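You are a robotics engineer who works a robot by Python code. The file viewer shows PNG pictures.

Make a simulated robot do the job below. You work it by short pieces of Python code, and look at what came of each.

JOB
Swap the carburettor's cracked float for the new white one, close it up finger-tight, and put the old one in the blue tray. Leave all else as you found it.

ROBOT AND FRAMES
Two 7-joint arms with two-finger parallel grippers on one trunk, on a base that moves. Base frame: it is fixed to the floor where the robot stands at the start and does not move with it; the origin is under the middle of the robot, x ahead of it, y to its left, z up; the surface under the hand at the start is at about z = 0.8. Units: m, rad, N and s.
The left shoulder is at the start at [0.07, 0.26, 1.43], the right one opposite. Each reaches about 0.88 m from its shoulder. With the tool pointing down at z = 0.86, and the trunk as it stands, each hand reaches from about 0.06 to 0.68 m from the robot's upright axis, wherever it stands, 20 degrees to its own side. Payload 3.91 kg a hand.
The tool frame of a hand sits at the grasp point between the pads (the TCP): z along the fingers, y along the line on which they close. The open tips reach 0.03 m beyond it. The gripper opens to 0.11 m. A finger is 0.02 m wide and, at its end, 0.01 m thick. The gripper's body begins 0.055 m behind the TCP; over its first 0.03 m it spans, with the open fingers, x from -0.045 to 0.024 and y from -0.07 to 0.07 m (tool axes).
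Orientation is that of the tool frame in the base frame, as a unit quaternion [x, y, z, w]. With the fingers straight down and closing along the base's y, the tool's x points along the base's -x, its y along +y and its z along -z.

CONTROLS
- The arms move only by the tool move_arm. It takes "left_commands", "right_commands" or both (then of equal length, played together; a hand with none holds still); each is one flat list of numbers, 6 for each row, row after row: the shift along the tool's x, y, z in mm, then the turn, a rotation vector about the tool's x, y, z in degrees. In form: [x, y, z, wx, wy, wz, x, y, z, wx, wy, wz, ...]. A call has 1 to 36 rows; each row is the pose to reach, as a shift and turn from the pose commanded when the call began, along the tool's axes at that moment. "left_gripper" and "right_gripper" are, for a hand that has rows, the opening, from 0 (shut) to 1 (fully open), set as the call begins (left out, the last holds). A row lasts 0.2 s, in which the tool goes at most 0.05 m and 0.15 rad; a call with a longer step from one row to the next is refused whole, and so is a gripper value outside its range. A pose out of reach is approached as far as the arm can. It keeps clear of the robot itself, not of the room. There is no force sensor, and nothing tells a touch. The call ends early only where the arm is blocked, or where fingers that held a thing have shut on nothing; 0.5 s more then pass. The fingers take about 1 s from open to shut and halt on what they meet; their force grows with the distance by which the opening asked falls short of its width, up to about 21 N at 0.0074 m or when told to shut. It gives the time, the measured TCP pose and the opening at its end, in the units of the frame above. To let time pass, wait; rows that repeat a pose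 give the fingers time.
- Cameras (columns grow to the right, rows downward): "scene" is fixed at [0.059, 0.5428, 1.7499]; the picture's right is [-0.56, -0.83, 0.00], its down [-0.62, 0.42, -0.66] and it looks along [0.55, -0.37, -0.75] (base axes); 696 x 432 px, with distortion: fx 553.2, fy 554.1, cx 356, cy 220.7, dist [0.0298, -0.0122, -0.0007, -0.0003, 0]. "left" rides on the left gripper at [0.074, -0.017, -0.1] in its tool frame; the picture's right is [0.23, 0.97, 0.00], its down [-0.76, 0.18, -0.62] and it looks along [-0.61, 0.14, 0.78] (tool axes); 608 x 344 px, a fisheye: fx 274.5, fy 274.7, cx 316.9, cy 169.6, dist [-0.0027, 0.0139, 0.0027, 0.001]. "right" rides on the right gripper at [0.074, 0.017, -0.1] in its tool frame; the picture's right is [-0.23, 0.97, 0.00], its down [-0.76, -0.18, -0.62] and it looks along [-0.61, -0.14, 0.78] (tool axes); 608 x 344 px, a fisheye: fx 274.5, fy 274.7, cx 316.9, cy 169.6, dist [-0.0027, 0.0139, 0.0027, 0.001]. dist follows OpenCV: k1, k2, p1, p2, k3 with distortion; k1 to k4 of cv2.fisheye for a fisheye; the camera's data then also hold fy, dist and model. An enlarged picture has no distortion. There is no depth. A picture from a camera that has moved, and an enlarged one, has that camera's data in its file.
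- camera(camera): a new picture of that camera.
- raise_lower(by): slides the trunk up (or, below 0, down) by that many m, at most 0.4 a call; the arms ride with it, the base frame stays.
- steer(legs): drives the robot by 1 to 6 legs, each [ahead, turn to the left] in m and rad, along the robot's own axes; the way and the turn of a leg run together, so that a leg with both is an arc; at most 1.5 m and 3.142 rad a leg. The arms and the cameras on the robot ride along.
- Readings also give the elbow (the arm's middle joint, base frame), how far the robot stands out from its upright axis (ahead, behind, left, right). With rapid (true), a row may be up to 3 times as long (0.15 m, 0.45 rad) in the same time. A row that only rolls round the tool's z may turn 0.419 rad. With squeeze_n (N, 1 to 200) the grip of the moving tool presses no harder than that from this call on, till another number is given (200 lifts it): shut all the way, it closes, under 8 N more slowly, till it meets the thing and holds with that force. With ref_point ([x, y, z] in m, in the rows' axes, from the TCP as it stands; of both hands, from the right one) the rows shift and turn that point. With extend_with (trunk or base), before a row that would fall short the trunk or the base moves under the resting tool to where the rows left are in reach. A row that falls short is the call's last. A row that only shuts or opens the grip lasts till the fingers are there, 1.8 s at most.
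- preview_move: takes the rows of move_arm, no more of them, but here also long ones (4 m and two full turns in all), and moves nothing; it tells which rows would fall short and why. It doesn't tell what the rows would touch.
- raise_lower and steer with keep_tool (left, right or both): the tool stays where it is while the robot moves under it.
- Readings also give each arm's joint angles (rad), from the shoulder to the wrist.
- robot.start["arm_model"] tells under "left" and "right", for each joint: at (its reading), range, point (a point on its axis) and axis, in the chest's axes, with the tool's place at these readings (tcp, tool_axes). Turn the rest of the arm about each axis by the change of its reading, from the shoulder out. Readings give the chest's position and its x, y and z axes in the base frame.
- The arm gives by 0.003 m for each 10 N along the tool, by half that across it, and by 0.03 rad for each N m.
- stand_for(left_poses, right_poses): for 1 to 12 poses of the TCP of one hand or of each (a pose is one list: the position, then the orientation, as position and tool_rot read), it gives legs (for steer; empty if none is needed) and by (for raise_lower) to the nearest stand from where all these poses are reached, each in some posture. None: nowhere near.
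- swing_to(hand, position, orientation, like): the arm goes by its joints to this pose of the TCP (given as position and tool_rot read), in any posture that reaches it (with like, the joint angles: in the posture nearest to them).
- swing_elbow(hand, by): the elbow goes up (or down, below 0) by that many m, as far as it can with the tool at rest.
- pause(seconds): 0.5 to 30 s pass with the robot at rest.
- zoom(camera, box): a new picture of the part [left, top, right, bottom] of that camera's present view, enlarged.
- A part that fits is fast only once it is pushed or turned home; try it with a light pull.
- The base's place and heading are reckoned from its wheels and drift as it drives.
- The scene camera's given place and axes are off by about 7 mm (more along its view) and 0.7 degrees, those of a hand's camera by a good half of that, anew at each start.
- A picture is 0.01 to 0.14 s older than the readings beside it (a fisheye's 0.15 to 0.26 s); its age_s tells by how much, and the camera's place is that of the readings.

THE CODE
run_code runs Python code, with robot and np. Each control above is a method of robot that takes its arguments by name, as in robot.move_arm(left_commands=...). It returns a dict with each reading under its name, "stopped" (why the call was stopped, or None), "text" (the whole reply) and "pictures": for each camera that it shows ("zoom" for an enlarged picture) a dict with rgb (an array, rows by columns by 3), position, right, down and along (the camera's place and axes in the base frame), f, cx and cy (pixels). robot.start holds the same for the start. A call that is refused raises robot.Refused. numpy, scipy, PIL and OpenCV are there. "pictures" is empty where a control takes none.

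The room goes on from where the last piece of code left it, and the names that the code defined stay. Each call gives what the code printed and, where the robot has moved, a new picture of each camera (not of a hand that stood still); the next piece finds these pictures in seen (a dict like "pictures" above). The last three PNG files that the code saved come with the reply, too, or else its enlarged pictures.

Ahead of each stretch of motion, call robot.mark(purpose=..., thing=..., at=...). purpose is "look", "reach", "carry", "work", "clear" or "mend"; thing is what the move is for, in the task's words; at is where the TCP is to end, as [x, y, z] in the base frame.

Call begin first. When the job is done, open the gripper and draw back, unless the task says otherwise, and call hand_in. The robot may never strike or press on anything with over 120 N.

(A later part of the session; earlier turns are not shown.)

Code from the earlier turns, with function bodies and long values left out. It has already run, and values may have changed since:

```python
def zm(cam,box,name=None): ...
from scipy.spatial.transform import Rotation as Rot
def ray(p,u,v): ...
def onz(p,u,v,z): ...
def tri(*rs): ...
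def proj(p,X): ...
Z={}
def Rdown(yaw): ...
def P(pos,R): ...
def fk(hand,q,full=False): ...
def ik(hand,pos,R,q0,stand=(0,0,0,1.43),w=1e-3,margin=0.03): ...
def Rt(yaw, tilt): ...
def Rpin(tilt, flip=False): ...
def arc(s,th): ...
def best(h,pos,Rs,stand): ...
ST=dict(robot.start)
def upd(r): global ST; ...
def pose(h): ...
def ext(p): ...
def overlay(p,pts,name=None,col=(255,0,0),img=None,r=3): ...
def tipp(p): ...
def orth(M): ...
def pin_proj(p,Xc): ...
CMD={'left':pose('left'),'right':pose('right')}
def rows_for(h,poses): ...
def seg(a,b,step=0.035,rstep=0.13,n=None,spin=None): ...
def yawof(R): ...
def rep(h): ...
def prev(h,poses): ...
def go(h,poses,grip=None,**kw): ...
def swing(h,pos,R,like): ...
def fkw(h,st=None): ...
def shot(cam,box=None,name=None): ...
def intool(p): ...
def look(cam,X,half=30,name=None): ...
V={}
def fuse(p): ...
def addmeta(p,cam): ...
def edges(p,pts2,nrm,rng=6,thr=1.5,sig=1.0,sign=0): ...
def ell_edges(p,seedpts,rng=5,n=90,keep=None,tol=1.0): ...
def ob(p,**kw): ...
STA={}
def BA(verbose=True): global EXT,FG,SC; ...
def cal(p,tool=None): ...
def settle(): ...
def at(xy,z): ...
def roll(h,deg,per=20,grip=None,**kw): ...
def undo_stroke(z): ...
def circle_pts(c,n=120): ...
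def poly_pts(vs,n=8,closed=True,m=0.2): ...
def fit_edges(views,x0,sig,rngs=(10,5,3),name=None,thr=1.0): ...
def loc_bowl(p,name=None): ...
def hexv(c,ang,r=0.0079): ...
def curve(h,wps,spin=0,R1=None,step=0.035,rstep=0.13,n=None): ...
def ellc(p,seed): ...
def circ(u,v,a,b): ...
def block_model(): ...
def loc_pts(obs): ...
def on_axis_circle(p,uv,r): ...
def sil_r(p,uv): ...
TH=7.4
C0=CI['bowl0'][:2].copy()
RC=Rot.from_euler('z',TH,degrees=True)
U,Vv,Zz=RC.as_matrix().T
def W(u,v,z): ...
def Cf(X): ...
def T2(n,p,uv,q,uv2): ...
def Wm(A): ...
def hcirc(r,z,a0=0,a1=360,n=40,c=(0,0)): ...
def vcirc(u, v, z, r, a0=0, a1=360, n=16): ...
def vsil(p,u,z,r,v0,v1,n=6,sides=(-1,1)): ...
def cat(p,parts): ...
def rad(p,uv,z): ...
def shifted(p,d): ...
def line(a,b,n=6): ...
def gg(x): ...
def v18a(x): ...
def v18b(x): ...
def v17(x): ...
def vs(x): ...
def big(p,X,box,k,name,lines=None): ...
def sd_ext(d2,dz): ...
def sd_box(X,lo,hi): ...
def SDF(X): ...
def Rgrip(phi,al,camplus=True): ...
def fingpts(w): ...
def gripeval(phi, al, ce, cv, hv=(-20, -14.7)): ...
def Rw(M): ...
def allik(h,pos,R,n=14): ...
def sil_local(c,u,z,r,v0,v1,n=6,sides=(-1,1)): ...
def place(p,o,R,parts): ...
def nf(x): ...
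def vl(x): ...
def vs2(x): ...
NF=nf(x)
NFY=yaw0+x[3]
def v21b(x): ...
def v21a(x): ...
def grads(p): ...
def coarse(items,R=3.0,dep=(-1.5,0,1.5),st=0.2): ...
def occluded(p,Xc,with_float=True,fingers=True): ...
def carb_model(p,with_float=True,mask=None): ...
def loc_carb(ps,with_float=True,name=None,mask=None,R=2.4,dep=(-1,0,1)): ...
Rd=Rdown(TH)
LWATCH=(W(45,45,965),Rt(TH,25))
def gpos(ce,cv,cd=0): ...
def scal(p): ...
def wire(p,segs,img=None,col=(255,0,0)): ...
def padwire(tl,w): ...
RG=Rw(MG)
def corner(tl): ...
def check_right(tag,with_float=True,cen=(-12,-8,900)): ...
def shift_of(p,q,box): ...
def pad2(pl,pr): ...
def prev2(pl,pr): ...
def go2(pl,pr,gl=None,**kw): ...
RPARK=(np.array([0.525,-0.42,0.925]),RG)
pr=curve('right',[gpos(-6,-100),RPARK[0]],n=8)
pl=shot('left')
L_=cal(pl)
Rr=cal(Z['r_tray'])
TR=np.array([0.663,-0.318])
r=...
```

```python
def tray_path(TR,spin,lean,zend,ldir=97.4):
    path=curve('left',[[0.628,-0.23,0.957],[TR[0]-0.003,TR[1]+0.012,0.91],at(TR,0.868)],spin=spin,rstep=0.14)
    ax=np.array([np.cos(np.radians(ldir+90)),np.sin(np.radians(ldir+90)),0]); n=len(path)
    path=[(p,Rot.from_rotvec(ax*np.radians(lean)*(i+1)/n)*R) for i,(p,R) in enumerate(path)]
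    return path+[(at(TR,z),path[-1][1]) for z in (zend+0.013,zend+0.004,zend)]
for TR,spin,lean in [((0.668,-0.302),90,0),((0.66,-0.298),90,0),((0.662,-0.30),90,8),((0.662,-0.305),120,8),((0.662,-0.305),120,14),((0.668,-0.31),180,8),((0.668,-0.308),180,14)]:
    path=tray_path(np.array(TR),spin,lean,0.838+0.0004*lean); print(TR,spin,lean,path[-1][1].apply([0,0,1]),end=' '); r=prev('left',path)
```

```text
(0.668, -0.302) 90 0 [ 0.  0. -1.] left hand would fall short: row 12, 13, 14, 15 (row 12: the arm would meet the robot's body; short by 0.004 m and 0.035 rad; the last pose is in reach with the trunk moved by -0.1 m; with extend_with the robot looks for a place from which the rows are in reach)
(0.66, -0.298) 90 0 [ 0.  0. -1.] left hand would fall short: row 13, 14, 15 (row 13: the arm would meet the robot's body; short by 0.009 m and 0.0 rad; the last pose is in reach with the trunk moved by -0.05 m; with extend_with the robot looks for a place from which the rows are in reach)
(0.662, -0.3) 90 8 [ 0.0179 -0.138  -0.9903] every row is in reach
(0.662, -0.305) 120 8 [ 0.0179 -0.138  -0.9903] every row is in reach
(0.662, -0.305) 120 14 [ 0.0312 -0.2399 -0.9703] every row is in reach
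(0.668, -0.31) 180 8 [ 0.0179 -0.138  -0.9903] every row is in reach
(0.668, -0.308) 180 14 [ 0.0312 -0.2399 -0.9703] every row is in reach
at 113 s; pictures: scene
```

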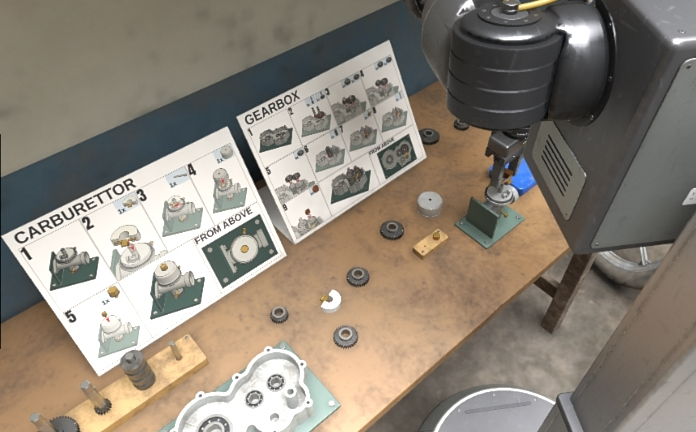

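```python
TR=np.array([0.668,-0.309]); path=tray_path(TR,180,8,0.8402); r=prev('left',path)
if 'every row' in r['text']:
    robot.mark(purpose='carry',thing='cracked float to the blue tray',at=list(at(TR,0.8402)))
    go('left',path); settle()
    V['35a']=shot('left',[200,30,430,230],'a.png'); V['35s']=shot('scene',[480,135,560,205],'b.png'); print(fuse(V['35a'])[0])
```

```text
every row is in reach
left pos [ 0.6678 -0.3092  0.8406] err mm [-0.2 -0.2  0.4] rot err deg [ 0.08 -0.06 -0.16] yaw -172.8 w 0.0444 q [0.939, -0.251, -1.574, 0.442, -0.922, -0.326, -0.456] chest z 1.4293 t 118.8
[ 0.6679 -0.3095  0.8412]
at 119 s; pictures: scene, left, a.png, b.png
```

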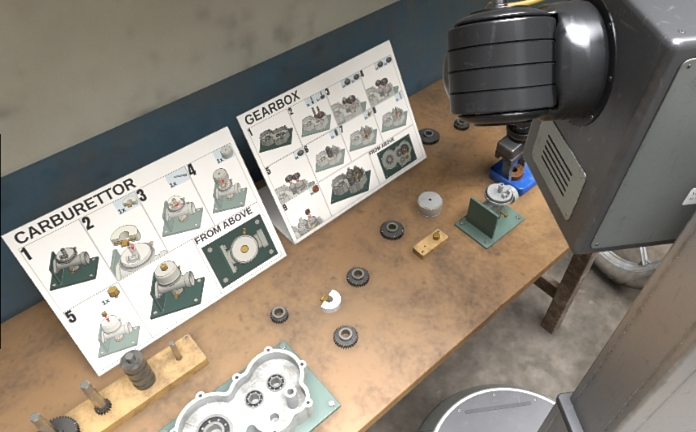

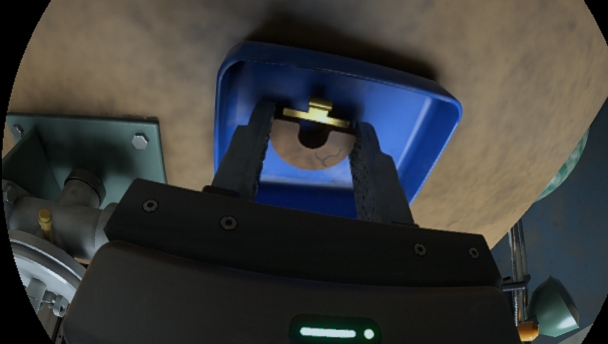

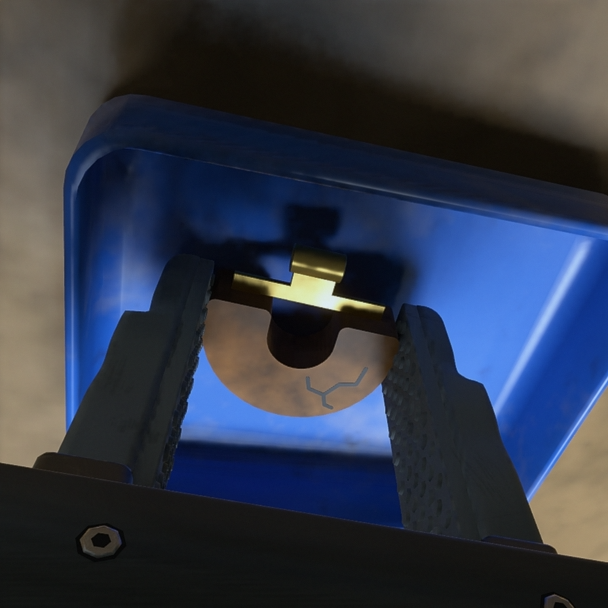

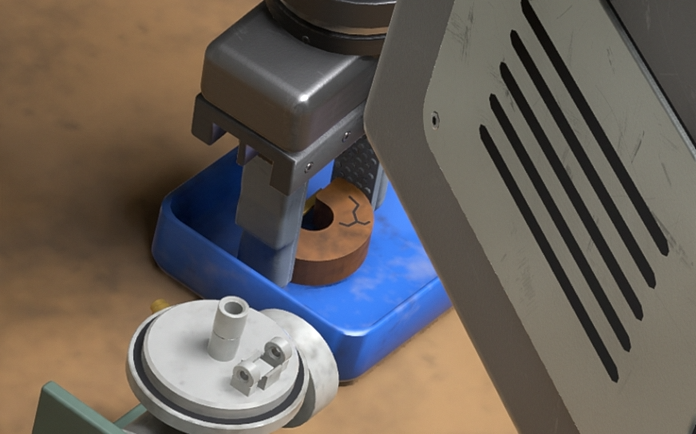

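```python
robot.mark(purpose='clear',thing='cracked float',at=list(at(TR,0.885)))
go('left',[CMD['left']],grip=0.054)
go('left',seg(CMD['left'],(at(TR+[0,0.003],0.885),CMD['left'][1]),n=3))
RN=Rdown(NFY)
path=curve('left',[[0.664,-0.27,0.945],[0.652,-0.15,0.972],[0.625,0.1,0.94],[0.608,0.235,0.895],at(NF[0],0.866)],R1=RN,step=0.046)
r=prev('left',path)
if 'every row' in r['text']:
    robot.mark(purpose='reach',thing='new white float',at=list(at(NF[0],0.835)))
    go('left',path,grip=0.064); settle()
    V['36a']=look('left',NF[0],50,'a.png'); V['36s']=shot('scene',[480,135,560,205],'b.png')
```

```text
left pos [ 0.6685 -0.3093  0.8403] err mm [ 0.5 -0.3  0.1] rot err deg [ 0.09 -0.19 -0.26] yaw -172.9 w 0.0536 q [0.939, -0.253, -1.576, 0.44, -0.923, -0.326, -0.456] chest z 1.4293 t 120.1
left pos [ 0.6673 -0.3041  0.8839] err mm [-0.7  1.9 -1.1] rot err deg [ 0.08 -0.06 -0.16] yaw -172.8 w 0.0536 q [0.99, -0.129, -1.513, 0.77, -1.065, -0.45, -0.276] chest z 1.4292 t 121.1
every row is in reach
left pos [0.6057 0.2547 0.8667] err mm [0.  0.3 0.7] rot err deg [-0.14  0.08  0.13] yaw -152.0 w 0.0634 q [0.754, 1.215, -1.895, 1.929, -0.539, -0.569, -0.202] chest z 1.4296 t 125.3
at 126 s; pictures: scene, left, a.png, b.png
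```

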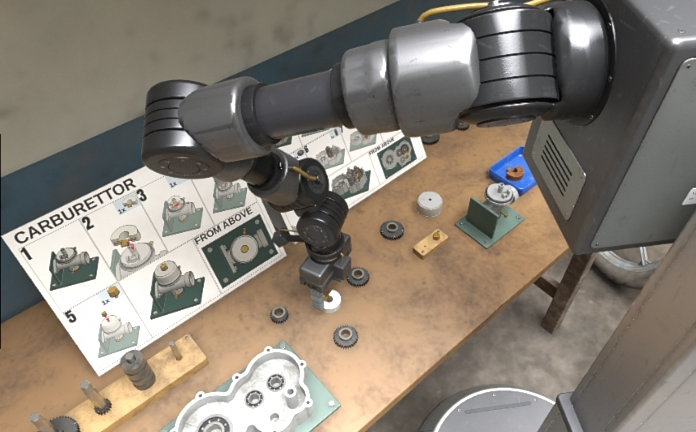

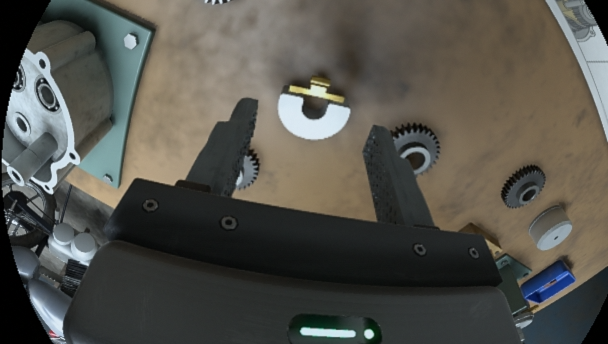

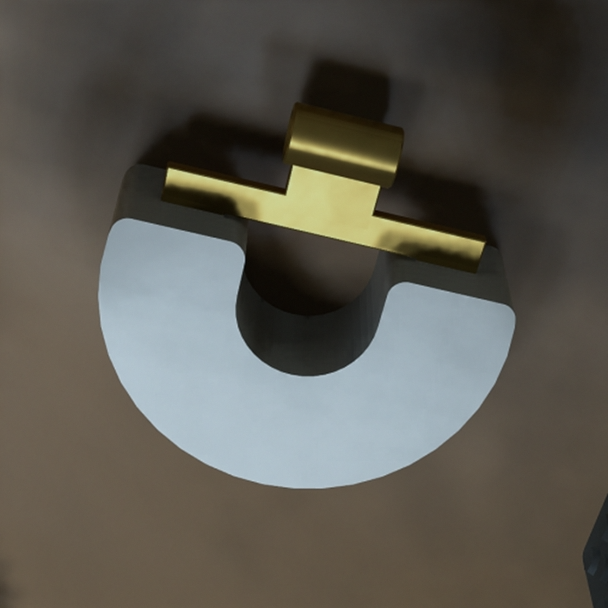

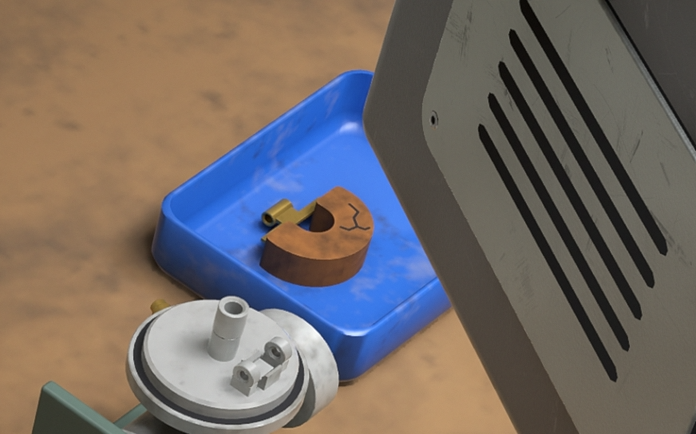

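```python
def float_parts(c):
    zb=-6.4
    return [hcirc(23,0,-80,80,30),hcirc(8,0,-85,85,14),line([-6,-19,0],[-6,-10,0]),line([-6,10,0],[-6,19,0]),line([-6,-7,zb],[-6,7,zb]),line([-6,-17,zb],[-6,-11,zb],3),line([-6,11,zb],[-6,17,zb],3),
      line([-10,5,zb],[-13,5,zb],3),line([-10,-5,zb],[-13,-5,zb],3),line([-6.5,18,zb],[-10,18,zb],3),line([-6.5,-18,zb],[-10,-18,zb],3),sil_local(c,-16.1,-8,3.0,-4.5,4.5,6,(1,))]
def fit_float(ps,o0,R0,name=None,tilt=1e-3,R=2.4):
    def pz(x): return o0+x[:3]/1000,R0*Rot.from_rotvec(np.radians(x[3:6]))
    def mk(p):
        def vf(x):
            o,R_=pz(x); return place(p,o,R_,float_parts(R_.inv().apply(p['position']-o)*1000))
        return vf
    vs_=[mk(p) for p in ps]; d=coarse([vs_[0](np.zeros(6))],R=R,dep=(-1,0,1))
    x,k,n=fit_edges(vs_,np.r_[-d,0,0,0],[1,1,1,tilt,tilt,2],rngs=(6,4,2.5),name=name); print(' float fit',k,n,x.round(2)); return pz(x)
def relto(tl,o,R_):
    Rf=tl[1]*Rot.from_quat([0,1,0,0]).inv(); return (Rf.inv().apply(o-tl[0])*1000).round(2),np.degrees((Rf.inv()*R_).as_rotvec()).round(2)
o,R_=fit_float([cal(V['33a'])],W(0,0,908.7),RC,'b.png'); print('old seated',Cf(o),np.degrees((RC.inv()*R_).as_rotvec()),relto(STA[('left',V['33a']['t'])],o,R_))
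o,R_=fit_float([cal(V['32a'])],W(0,0,908.7),RC); print('old seated',Cf(o),np.degrees((RC.inv()*R_).as_rotvec()))
tl=fuse(V['36a']); o,R_=fit_float([cal(V['36a'],tl)],NF[0],NF[1],'a.png'); print(o,R_.as_euler('zyx',degrees=True),relto(tl,o,R_),tl[0]-CMD['left'][0],np.degrees((tl[1]*CMD['left'][1].inv()).as_rotvec()))
```

```text
float fit 64 78 [-0.19 -0.26  0.01 -0.    0.   -0.15]
old seated [ -0.22  -0.24 908.71] [-0.     0.    -0.147] (array([ -0.25,  -0.19, -18.76]), array([ 0.17,  0.08, -0.12]))
 float fit 67 82 [ 0.13 -0.46  0.09 -0.    0.    0.12]
old seated [  0.07  -0.47 908.79] [-0.      0.      0.1167]
 float fit 66 80 [-0.17 -0.24 -0.87 -0.   -0.   -0.03]
[0.6055 0.2542 0.815 ] [-152.1436    0.       -0.    ] (array([  0.1 ,   0.3 , -52.66]), array([-0.08,  0.1 , -0.21])) [-0.0002  0.0002  0.0016] [-0.1205  0.0549  0.1811]
at 126 s; pictures: b.png, a.png
```

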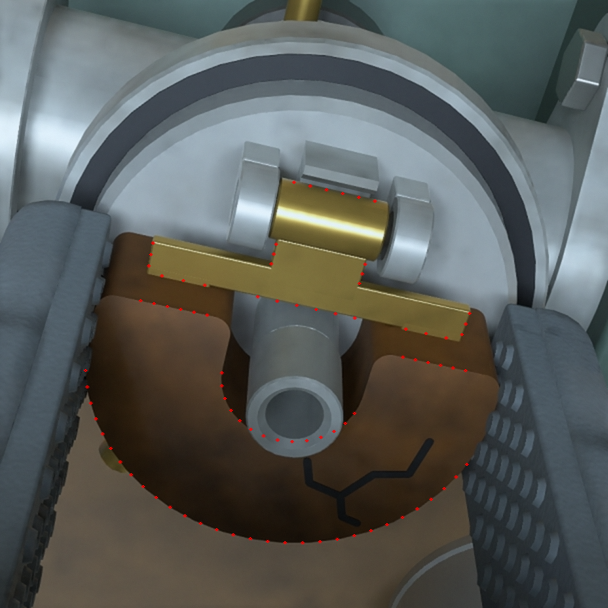

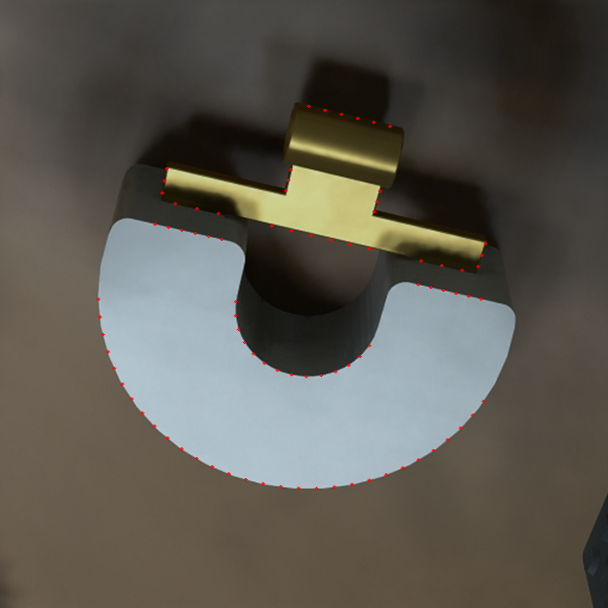

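```python
RN=Rdown(NFY-0.15)
go('left',seg(CMD['left'],(at([0.6056,0.2541],0.8335),RN),n=3))
go('left',[CMD['left']],grip=0,squeeze_n=12)
V['37a']=look('left',at(NF[0],0.81),60,'a.png'); tl=fuse(V['37a']); o,R_=fit_float([cal(V['37a'],tl)],tl[0]-[0,0,0.0188],NF[1]); rl=relto(tl,o,R_); print(rl)
if 0.043<ST['left_gripper_width']<0.047 and abs(rl[0][2]+18.8)<2:
    robot.mark(purpose='carry',thing='new white float into the carburettor',at=list(W(0,0,927.5)))
    path=[(at(CMD['left'][0],0.845),RN),(at(CMD['left'][0],0.865),RN)]
    keep=CMD['left']; CMD['left']=path[-1]; path+=curve('left',[[0.604,0.21,0.915],[0.597,0.0,0.965],W(-1,20,966),W(-1,0,958)],spin=TH-(NFY-0.15+360),rstep=0.145); CMD['left']=keep
    r=prev('left',path)
    if 'every row' in r['text']:
        go('left',path); settle()
        V['38a']=look('left',W(-3,0,912),64,'b.png'); V['38s']=look('scene',[0.58,-0.1877,0.905],22,'c.png')
```

```text
left pos [0.6066 0.2553 0.8328] err mm [ 1.   1.2 -0.7] rot err deg [-0.17  0.2  -0.08] yaw -152.3 w 0.0634 q [0.726, 1.143, -1.941, 1.817, -0.45, -0.536, -0.241] chest z 1.4293 t 126.9
left pos [0.6068 0.2552 0.8333] err mm [ 1.2  1.1 -0.2] rot err deg [-0.17  0.2  -0.08] yaw -152.3 w 0.0447 q [0.726, 1.145, -1.939, 1.817, -0.452, -0.536, -0.241] chest z 1.4293 t 128.4
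 float fit 63 84 [-0.39  0.01 -0.18 -0.   -0.    0.12]
(array([  0.27,  -0.2 , -18.98]), array([-0.02,  0.2 ,  0.32]))
every row is in reach
left pos [ 0.5876 -0.171   0.9585] err mm [-0.8 -1.1  0.5] rot err deg [ 0.12 -0.11  0.17] yaw 7.6 w 0.0447 q [1.333, 0.063, -2.044, 1.73, -1.126, -0.309, -2.482] chest z 1.4301 t 134.3
at 135 s; pictures: scene, left, a.png, b.png, c.png
```

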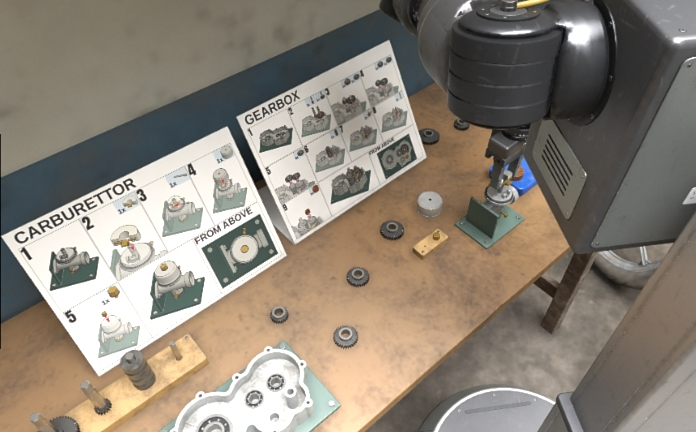

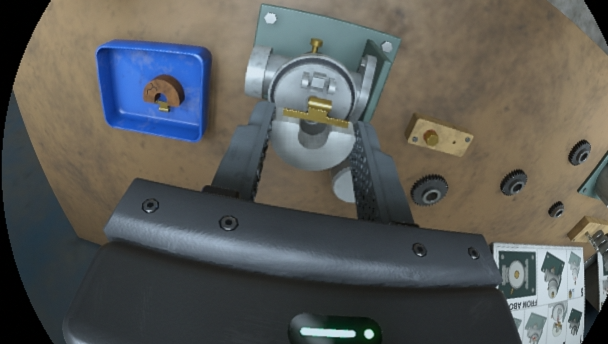

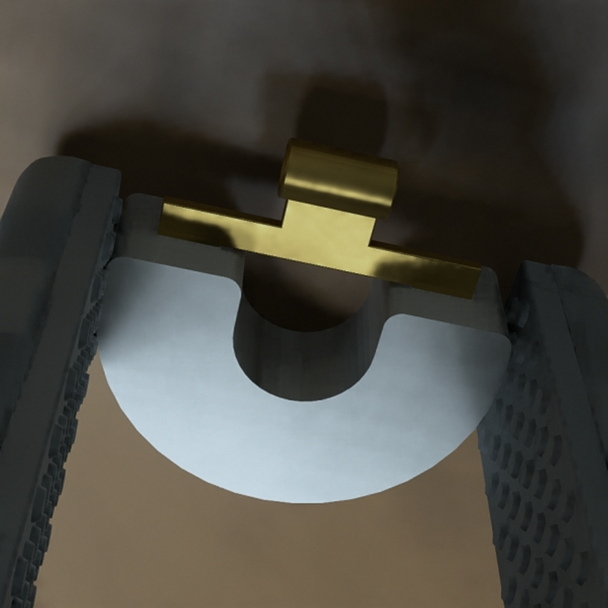

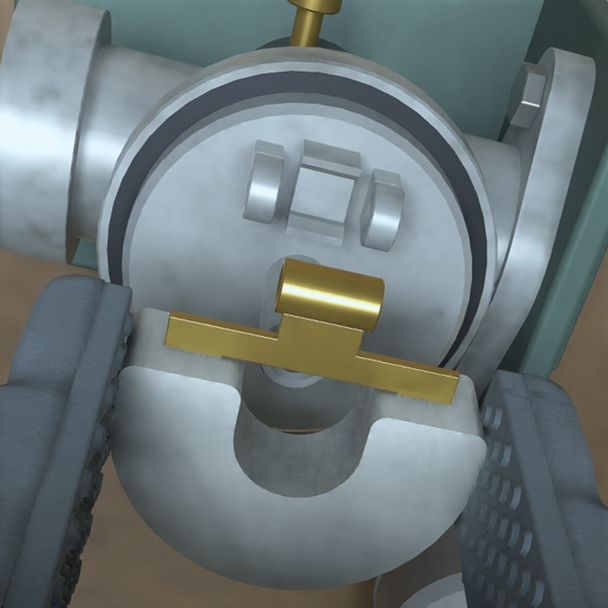

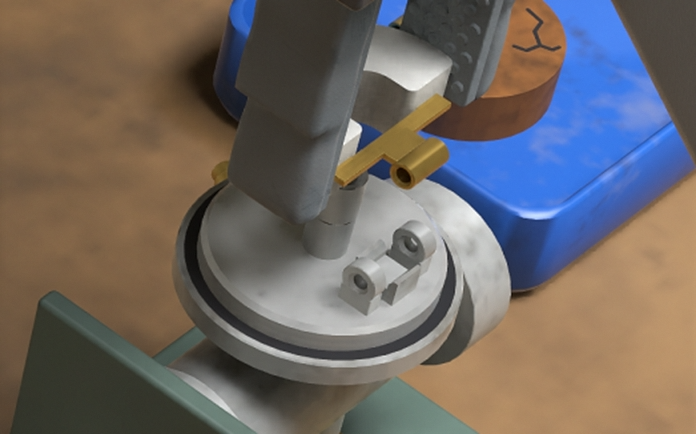

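```python
def float_state(p,mask=None,name=None):
    tl=loc_carb([p],mask=mask,name='c.png'); Rf=tl[1]*Rot.from_quat([0,1,0,0]).inv()
    o,R_=fit_float([cal(p,tl)],tl[0]+Rf.apply([0.00027,-0.0002,-0.019]),Rf,name)
    bar=Cf(o+R_.apply([-0.016,0,-0.008])); print(' float',Cf(o),'barrel',bar,'rot',np.degrees((RC.inv()*R_).as_rotvec()).round(2),relto(tl,o,R_)); return Cf(o),bar
fo,bar=float_state(V['38a'],mask=lambda u,v:v<255 or (u>420 and v<340))
if abs(fo[0]+1)<1.5 and abs(fo[1])<1.8:
    Rd2=Rdown(TH-0.35)
    go('left',seg(CMD['left'],(W(-0.5,0.35,937),Rd2),n=4)); settle()
    V['39a']=look('left',W(-3,0,903),62); V['39s']=look('scene',[0.58,-0.1877,0.905],22,'b.png')
    fo,bar=float_state(V['39a'],name='a.png')
```

```text
loc left tcp [ -0.99   0.64 957.85] reading [ -1.1   -0.19 957.86] cmd [ -1.  -0. 958.] inl 121 141 rot err [ 0.13 -0.16  0.19]
 float fit 75 84 [0. 0. 0. 0. 0. 0.]
 float [ -0.67   0.48 938.85] barrel [-16.65   0.44 930.8 ] rot [ 0.13 -0.16  0.19] (array([  0.27,  -0.2 , -19.  ]), array([0., 0., 0.]))
left pos [ 0.5902 -0.1706  0.9378] err mm [ 1.3 -1.1  0.8] rot err deg [ 0.12 -0.11  0.06] yaw 7.1 w 0.0447 q [1.297, 0.058, -2.066, 1.674, -1.091, -0.323, -2.538] chest z 1.4301 t 136.0
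loc left tcp [ -0.46   0.32 937.52] reading [ -0.29   0.68 937.4 ] cmd [ -0.5    0.35 937.  ] inl 139 155 rot err [ 0.13 -0.07  0.02]
 float fit 70 83 [-0.  0. -0. -0.  0.  0.]
 float [ -0.17   0.16 918.52] barrel [-16.16   0.27 910.5 ] rot [ 0.13 -0.07 -0.33] (array([  0.27,  -0.2 , -19.  ]), array([0., 0., 0.]))
at 137 s; pictures: scene, left, b.png, c.png, a.png
```

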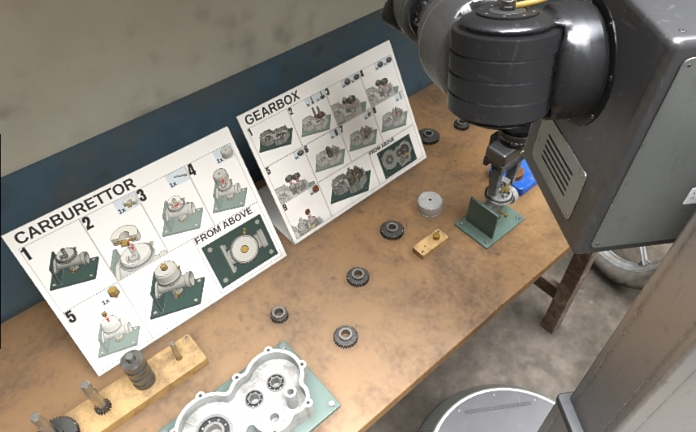

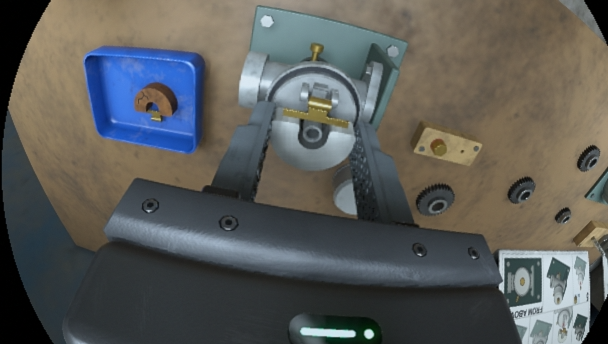

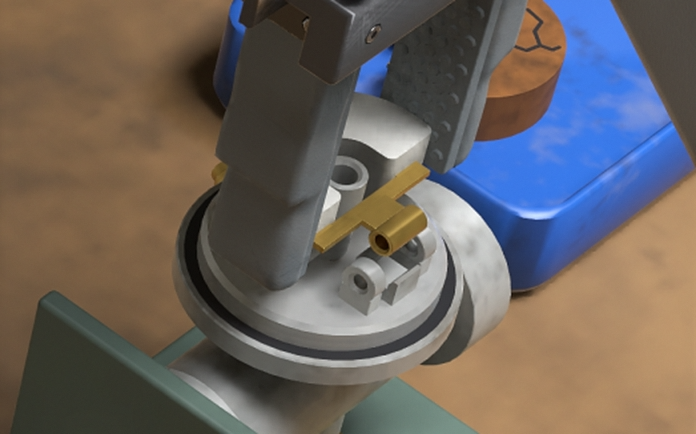

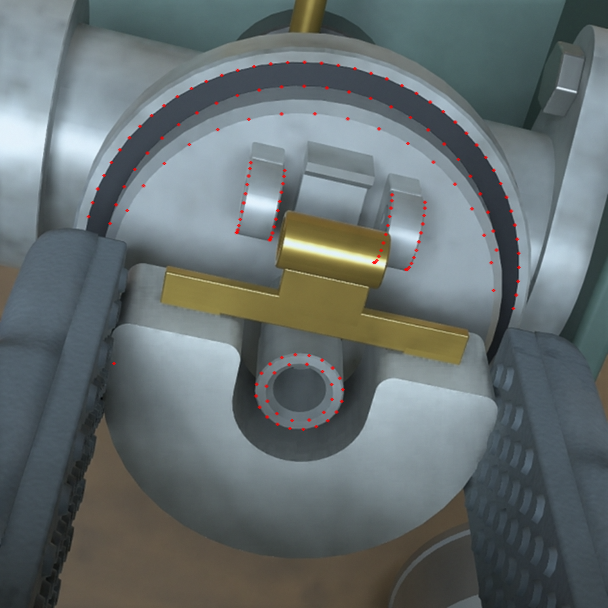

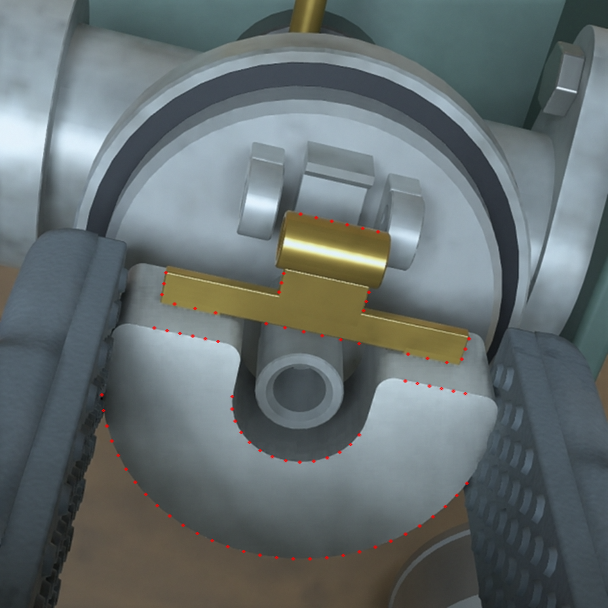

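```python
_fe=fit_edges
def fit_edges(views,x0,sig,**kw):
    x0=np.array(x0,float); x0[np.abs(x0)<1e-9]=0; return _fe(views,x0,sig,**kw)
fo,bar=float_state(V['39a'])
uu=-0.5+(-16.03-bar[0]); vv=0.35-bar[1]; print(uu,vv)
go('left',[(W(uu,vv,z_),Rd2) for z_ in (935.5,933.5,931.5,929.5,928,927.2)]); settle()
V['40a']=look('left',W(-3,0,900),60); V['40s']=look('scene',[0.58,-0.1877,0.895],20,'b.png')
fo,bar=float_state(V['40a'],name='a.png')
```

```text
loc left tcp [ -0.46   0.32 937.52] reading [ -0.29   0.68 937.4 ] cmd [ -0.5    0.35 937.  ] inl 139 155 rot err [ 0.13 -0.07  0.02]
 float fit 72 86 [-0.01  0.   -0.08  0.    0.    0.43]
 float [ -0.18   0.16 918.44] barrel [-16.17   0.15 910.42] rot [ 0.13 -0.07  0.09] (array([  0.26,  -0.2 , -19.08]), array([0.  , 0.  , 0.43]))
-0.35999999999999943 0.19999999999999998
left pos [ 0.5884 -0.17    0.9283] err mm [-0.7 -0.4  1.1] rot err deg [ 0.11  0.01 -0.05] yaw 7.0 w 0.0447 q [1.279, 0.056, -2.075, 1.649, -1.073, -0.33, -2.56] chest z 1.4302 t 138.0
loc left tcp [ -0.74   0.62 927.84] reading [ -1.17   0.45 928.43] cmd [ -0.36   0.2  927.2 ] inl 127 144 rot err [-0.   -0.05  0.02]
 float fit 64 79 [ 0.09  0.07 -0.18 -0.    0.    0.36]
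 float [ -0.36   0.49 908.66] barrel [-16.36   0.48 900.65] rot [-0.   -0.05  0.03] (array([  0.37,  -0.14, -19.18]), array([-0.  ,  0.  ,  0.36]))
at 139 s; pictures: scene, left, b.png, c.png, a.png
```

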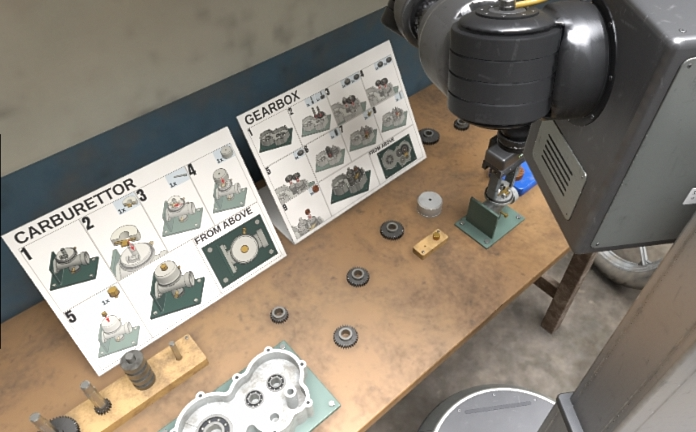

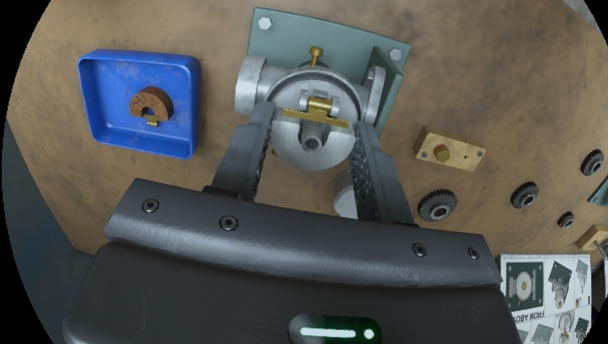

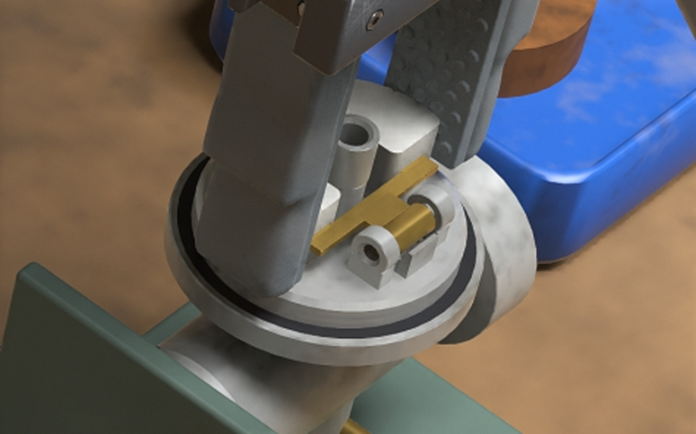

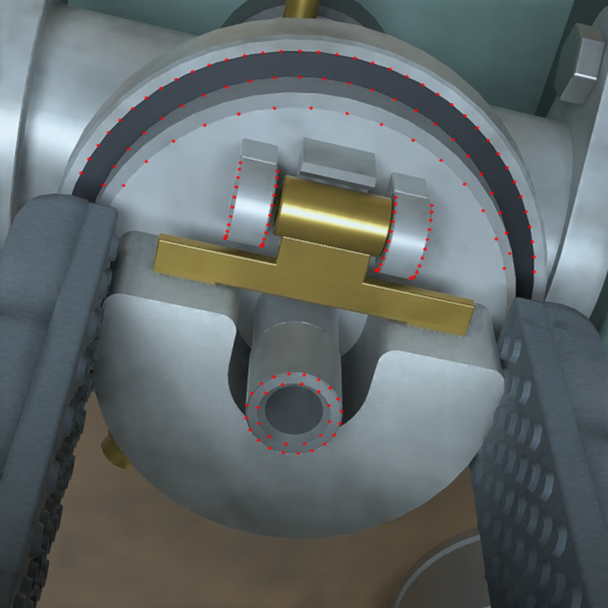

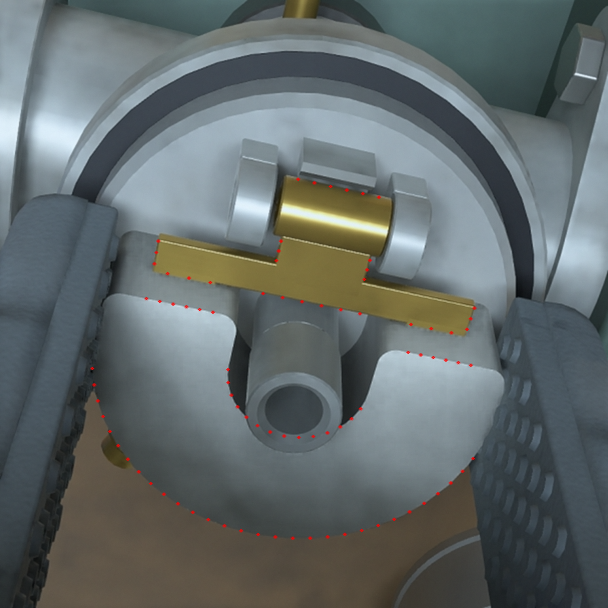

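```python
robot.mark(purpose='clear',thing='new white float',at=list(LWATCH[0]))
go('left',[CMD['left']],grip=0.06)
go('left',seg(CMD['left'],(W(0,0.3,948),Rd),n=2))
pl=curve('left',[W(12,10,960),LWATCH[0]],R1=LWATCH[1],n=5)
pr=curve('right',[gpos(-3,-110),gpos(1.7,-56,0.85)],n=8)+[(gpos(1.7,-49,0.85),RG),(gpos(1.7,-45,0.85),RG),(gpos(1.7,-43,0.85),RG)]
r=prev2(pl,pr)
if 'every row' in r['text']:
    robot.mark(purpose='carry',thing='float hinge pin back to its posts',at=list(gpos(1.7,-43,0.85)))
    go2(pl,pr); settle()
    V['41l2']=look('left',W(-5,0,900),42); tlL=loc_carb([V['41l2']],R=3,dep=(-2,-1,0,1,2))
    tl,c=check_right('41',cen=(-14,-14,900)); V['41f']=shot('right',[270,50,360,140]); V['41l3']=look('left',W(-16,-24,900),32)
    o,R_=fit_float([cal(V['41l2'])],W(-0.3,0.4,908.7),RC,'c.png'); print(Cf(o),np.degrees((RC.inv()*R_).as_rotvec()))
```

```text
left pos [ 0.5884 -0.1706  0.9272] err mm [-0.7 -1.   0. ] rot err deg [ 0.    0.   -0.05] yaw 7.0 w 0.0594 q [1.278, 0.054, -2.077, 1.646, -1.072, -0.332, -2.562] chest z 1.43 t 139.1
left pos [ 0.5892 -0.1706  0.9481] err mm [-0.2 -1.1  0.1] rot err deg [ 0.   0.  -0.4] yaw 7.0 w 0.0594 q [1.316, 0.063, -2.054, 1.703, -1.107, -0.318, -2.517] chest z 1.4301 t 139.9
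every row is in reach
left pos [ 0.6285 -0.1175  0.9657] err mm [0.2 1.9 0.7] rot err deg [-0.25 -0.01 -0.06] yaw 7.2 w 0.0594 q [1.319, 0.353, -1.983, 1.597, -0.972, 0.175, -2.913] chest z 1.4296 t 142.5
right pos [ 0.5604 -0.225   0.9194] err mm [ 0.3  2.  -0.6] rot err deg [ 0.06 -0.19  0.08] yaw -82.5 w 0.0053 q [0.454, 0.401, -1.66, 1.831, 0.592, -0.93, 2.182] chest z 1.4296 t 142.5
loc left tcp [ 45.79  46.07 965.05] reading [ 45.49  46.15 965.24] cmd [ 45.  45. 965.] inl 150 173 rot err [-0.27 -0.02 -0.01]
loc right tcp [-37.1  -51.3  919.75] reading [-36.84 -51.27 919.6 ] cmd [-36.46 -53.   919.97] inl 114 134 rot err [ 0.01 -0.19  0.  ]
  corner e 1.37 v -41.29 d 0.36
 float fit 60 71 [-0.06  0.06  0.06 -0.    0.    0.12]
[ -0.35   0.46 908.76] [-0.      0.      0.1172]
at 143 s; pictures: scene, right, left, a.png, b.png, c.png
```

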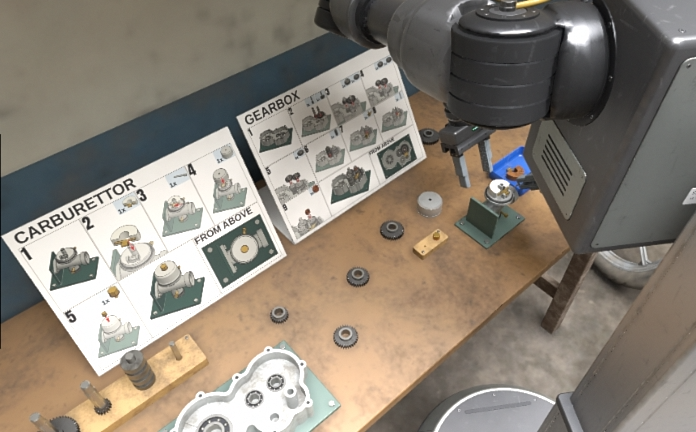

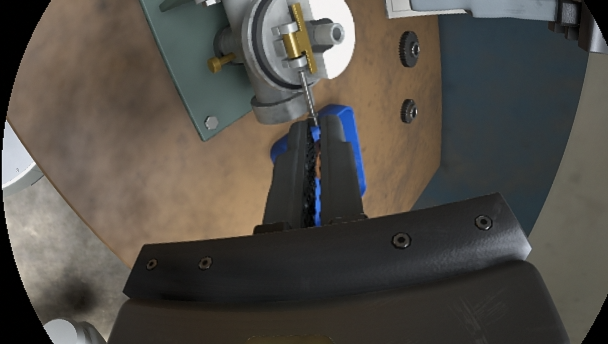

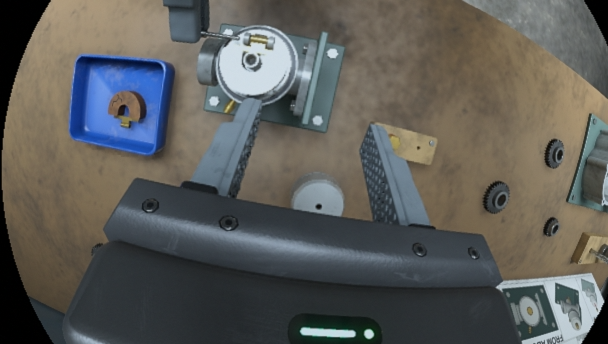

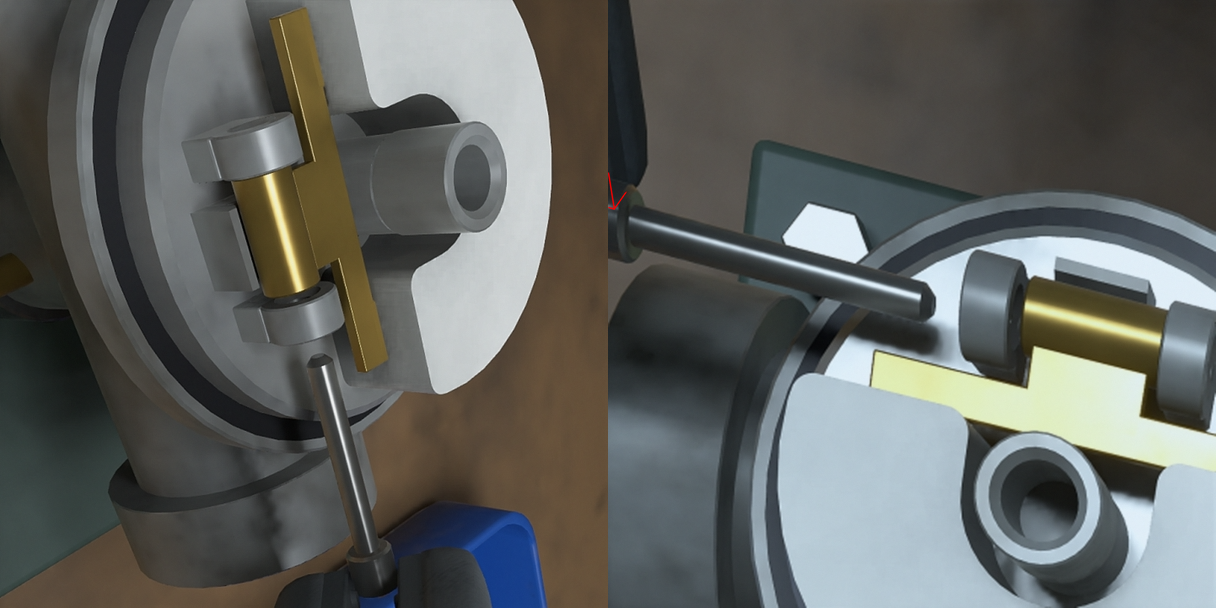

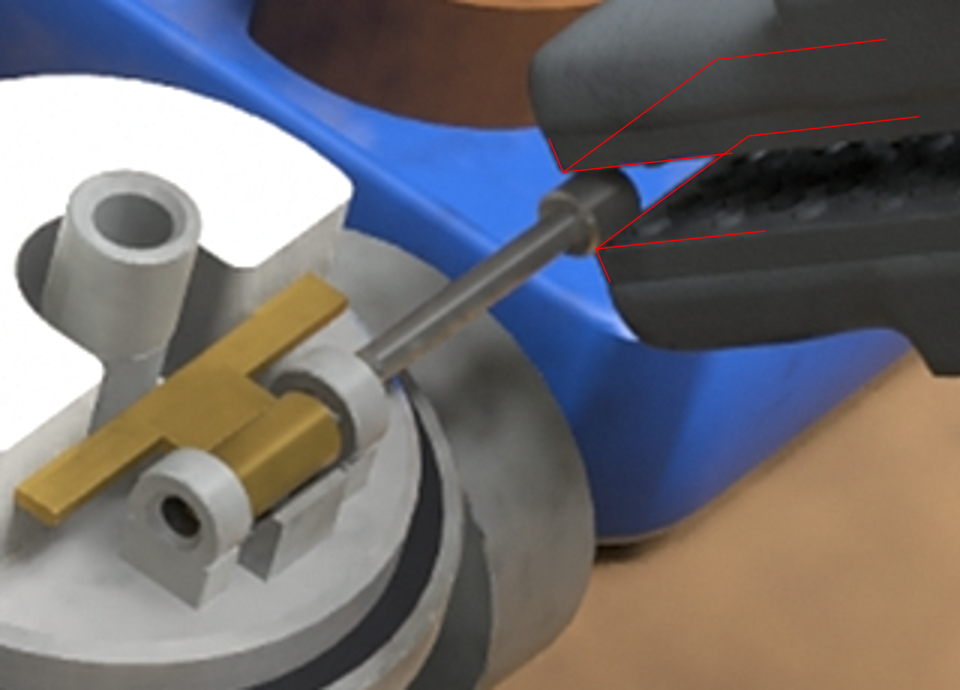

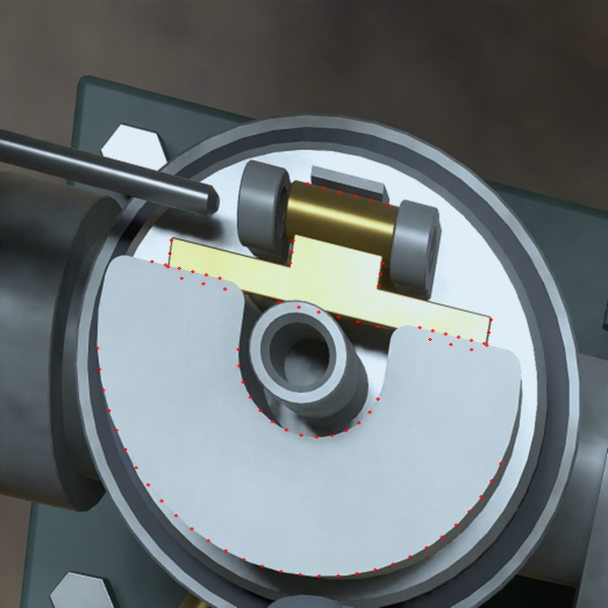

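```python
def pin_line(views,v0,v1,name=None):
    def mk(p):
        def vf(x):
            c=RC.inv().apply(np.array(p['position'])-at(C0,0))*1000; X=[]
            for s_ in np.linspace(0,1,14):
                u=x[0]+(x[2]-x[0])*s_; z=x[1]+(x[3]-x[1])*s_; v=v0+(v1-v0)*s_; X.append(sil_local(c,u-16,z+900.44,1.58,v,v,1)[0])
            X=np.vstack(X); return cat(p,[(X,np.tile([0,1.,0],(len(X),1)))])
        return vf
    x,k,n=fit_edges([mk(p) for p in views],np.zeros(4),[2]*4,rngs=(8,5,2.5),name=name); print('pin du,dz at v=%g:'%v0,x[:2].round(2),'at v=%g:'%v1,x[2:].round(2),k,n); return x
x=pin_line([cal(V['41f']),cal(V['41l3'])],-36,-15.5,'a.png')
print(Cf(tri(ray(cal(V['41r']),317,357),ray(cal(V['41l']),934-608,302))[0]))
```

```text
pin du,dz at v=-36: [ 0.51 -0.03] at v=-15.5: [0.73 0.07] 39 52
[-15.49 -13.62 900.62]
at 143 s; pictures: a.png
```

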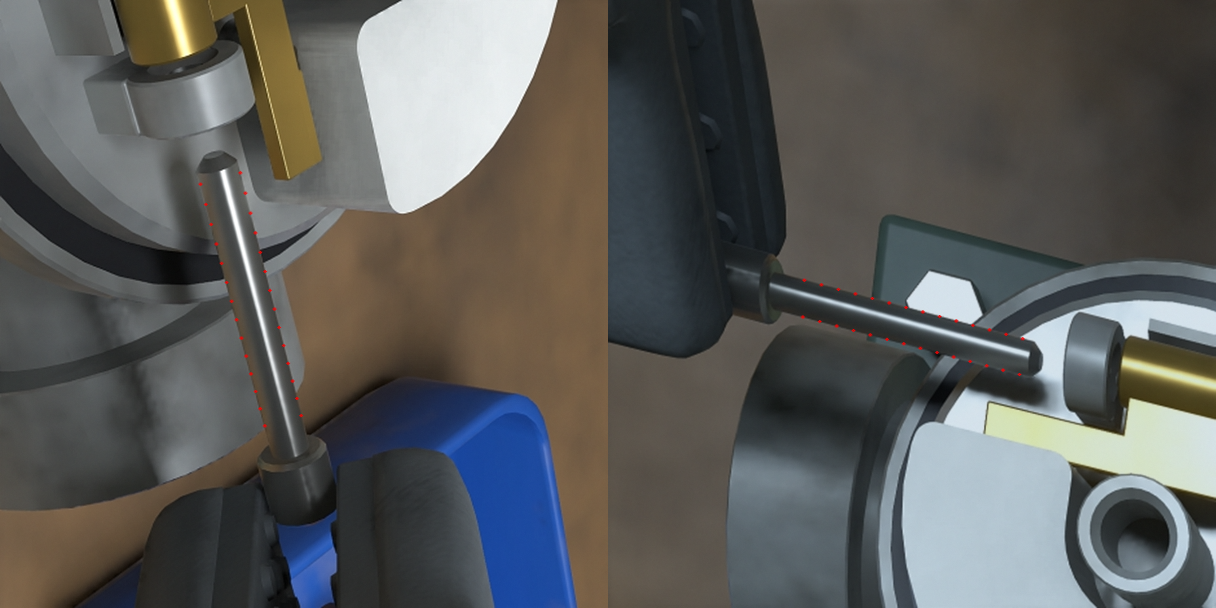

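```python
robot.mark(purpose='work',thing='push the hinge pin through the posts and the new float',at=list(gpos(1.2,-20,0.4)))
P0=gpos(1.7,-43,0.85)
def pinpose(du,dv,dz): return (P0+(U*du+Vv*dv+Zz*dz)/1000,RG)
go('right',[pinpose(-0.7,1,0),pinpose(-0.8,2.5,0.05),pinpose(-0.8,4,0.05),pinpose(-0.8,5.5,0.05),pinpose(-0.8,7,0.05)]); settle()
tl,c=check_right('42',cen=(-14,-14,900)); V['42f']=shot('right',[270,50,360,140]); V['42l3']=look('left',W(-16,-20,900),32)
x=pin_line([cal(V['42f']),cal(V['42l3'],tlL)],-29,-15,'c.png')
```

```text
right pos [ 0.5575 -0.2183  0.9193] err mm [-0.9  1.9 -0.7] rot err deg [ 0.05 -0.26 -0.11] yaw -82.7 w 0.0053 q [0.445, 0.386, -1.665, 1.826, 0.618, -0.932, 2.159] chest z 1.4296 t 144.3
loc right tcp [-37.57 -44.25 918.84] reading [-37.7  -44.   919.45] cmd [-37.26 -46.   920.02] inl 117 130 rot err [ 0.08 -0.29 -0.11]
  corner e 1.63 v -34.27 d -0.56
pin du,dz at v=-29: [-0.04 -0.64] at v=-15: [-0.08 -0.25] 43 54
at 145 s; pictures: scene, right, a.png, b.png, c.png
```

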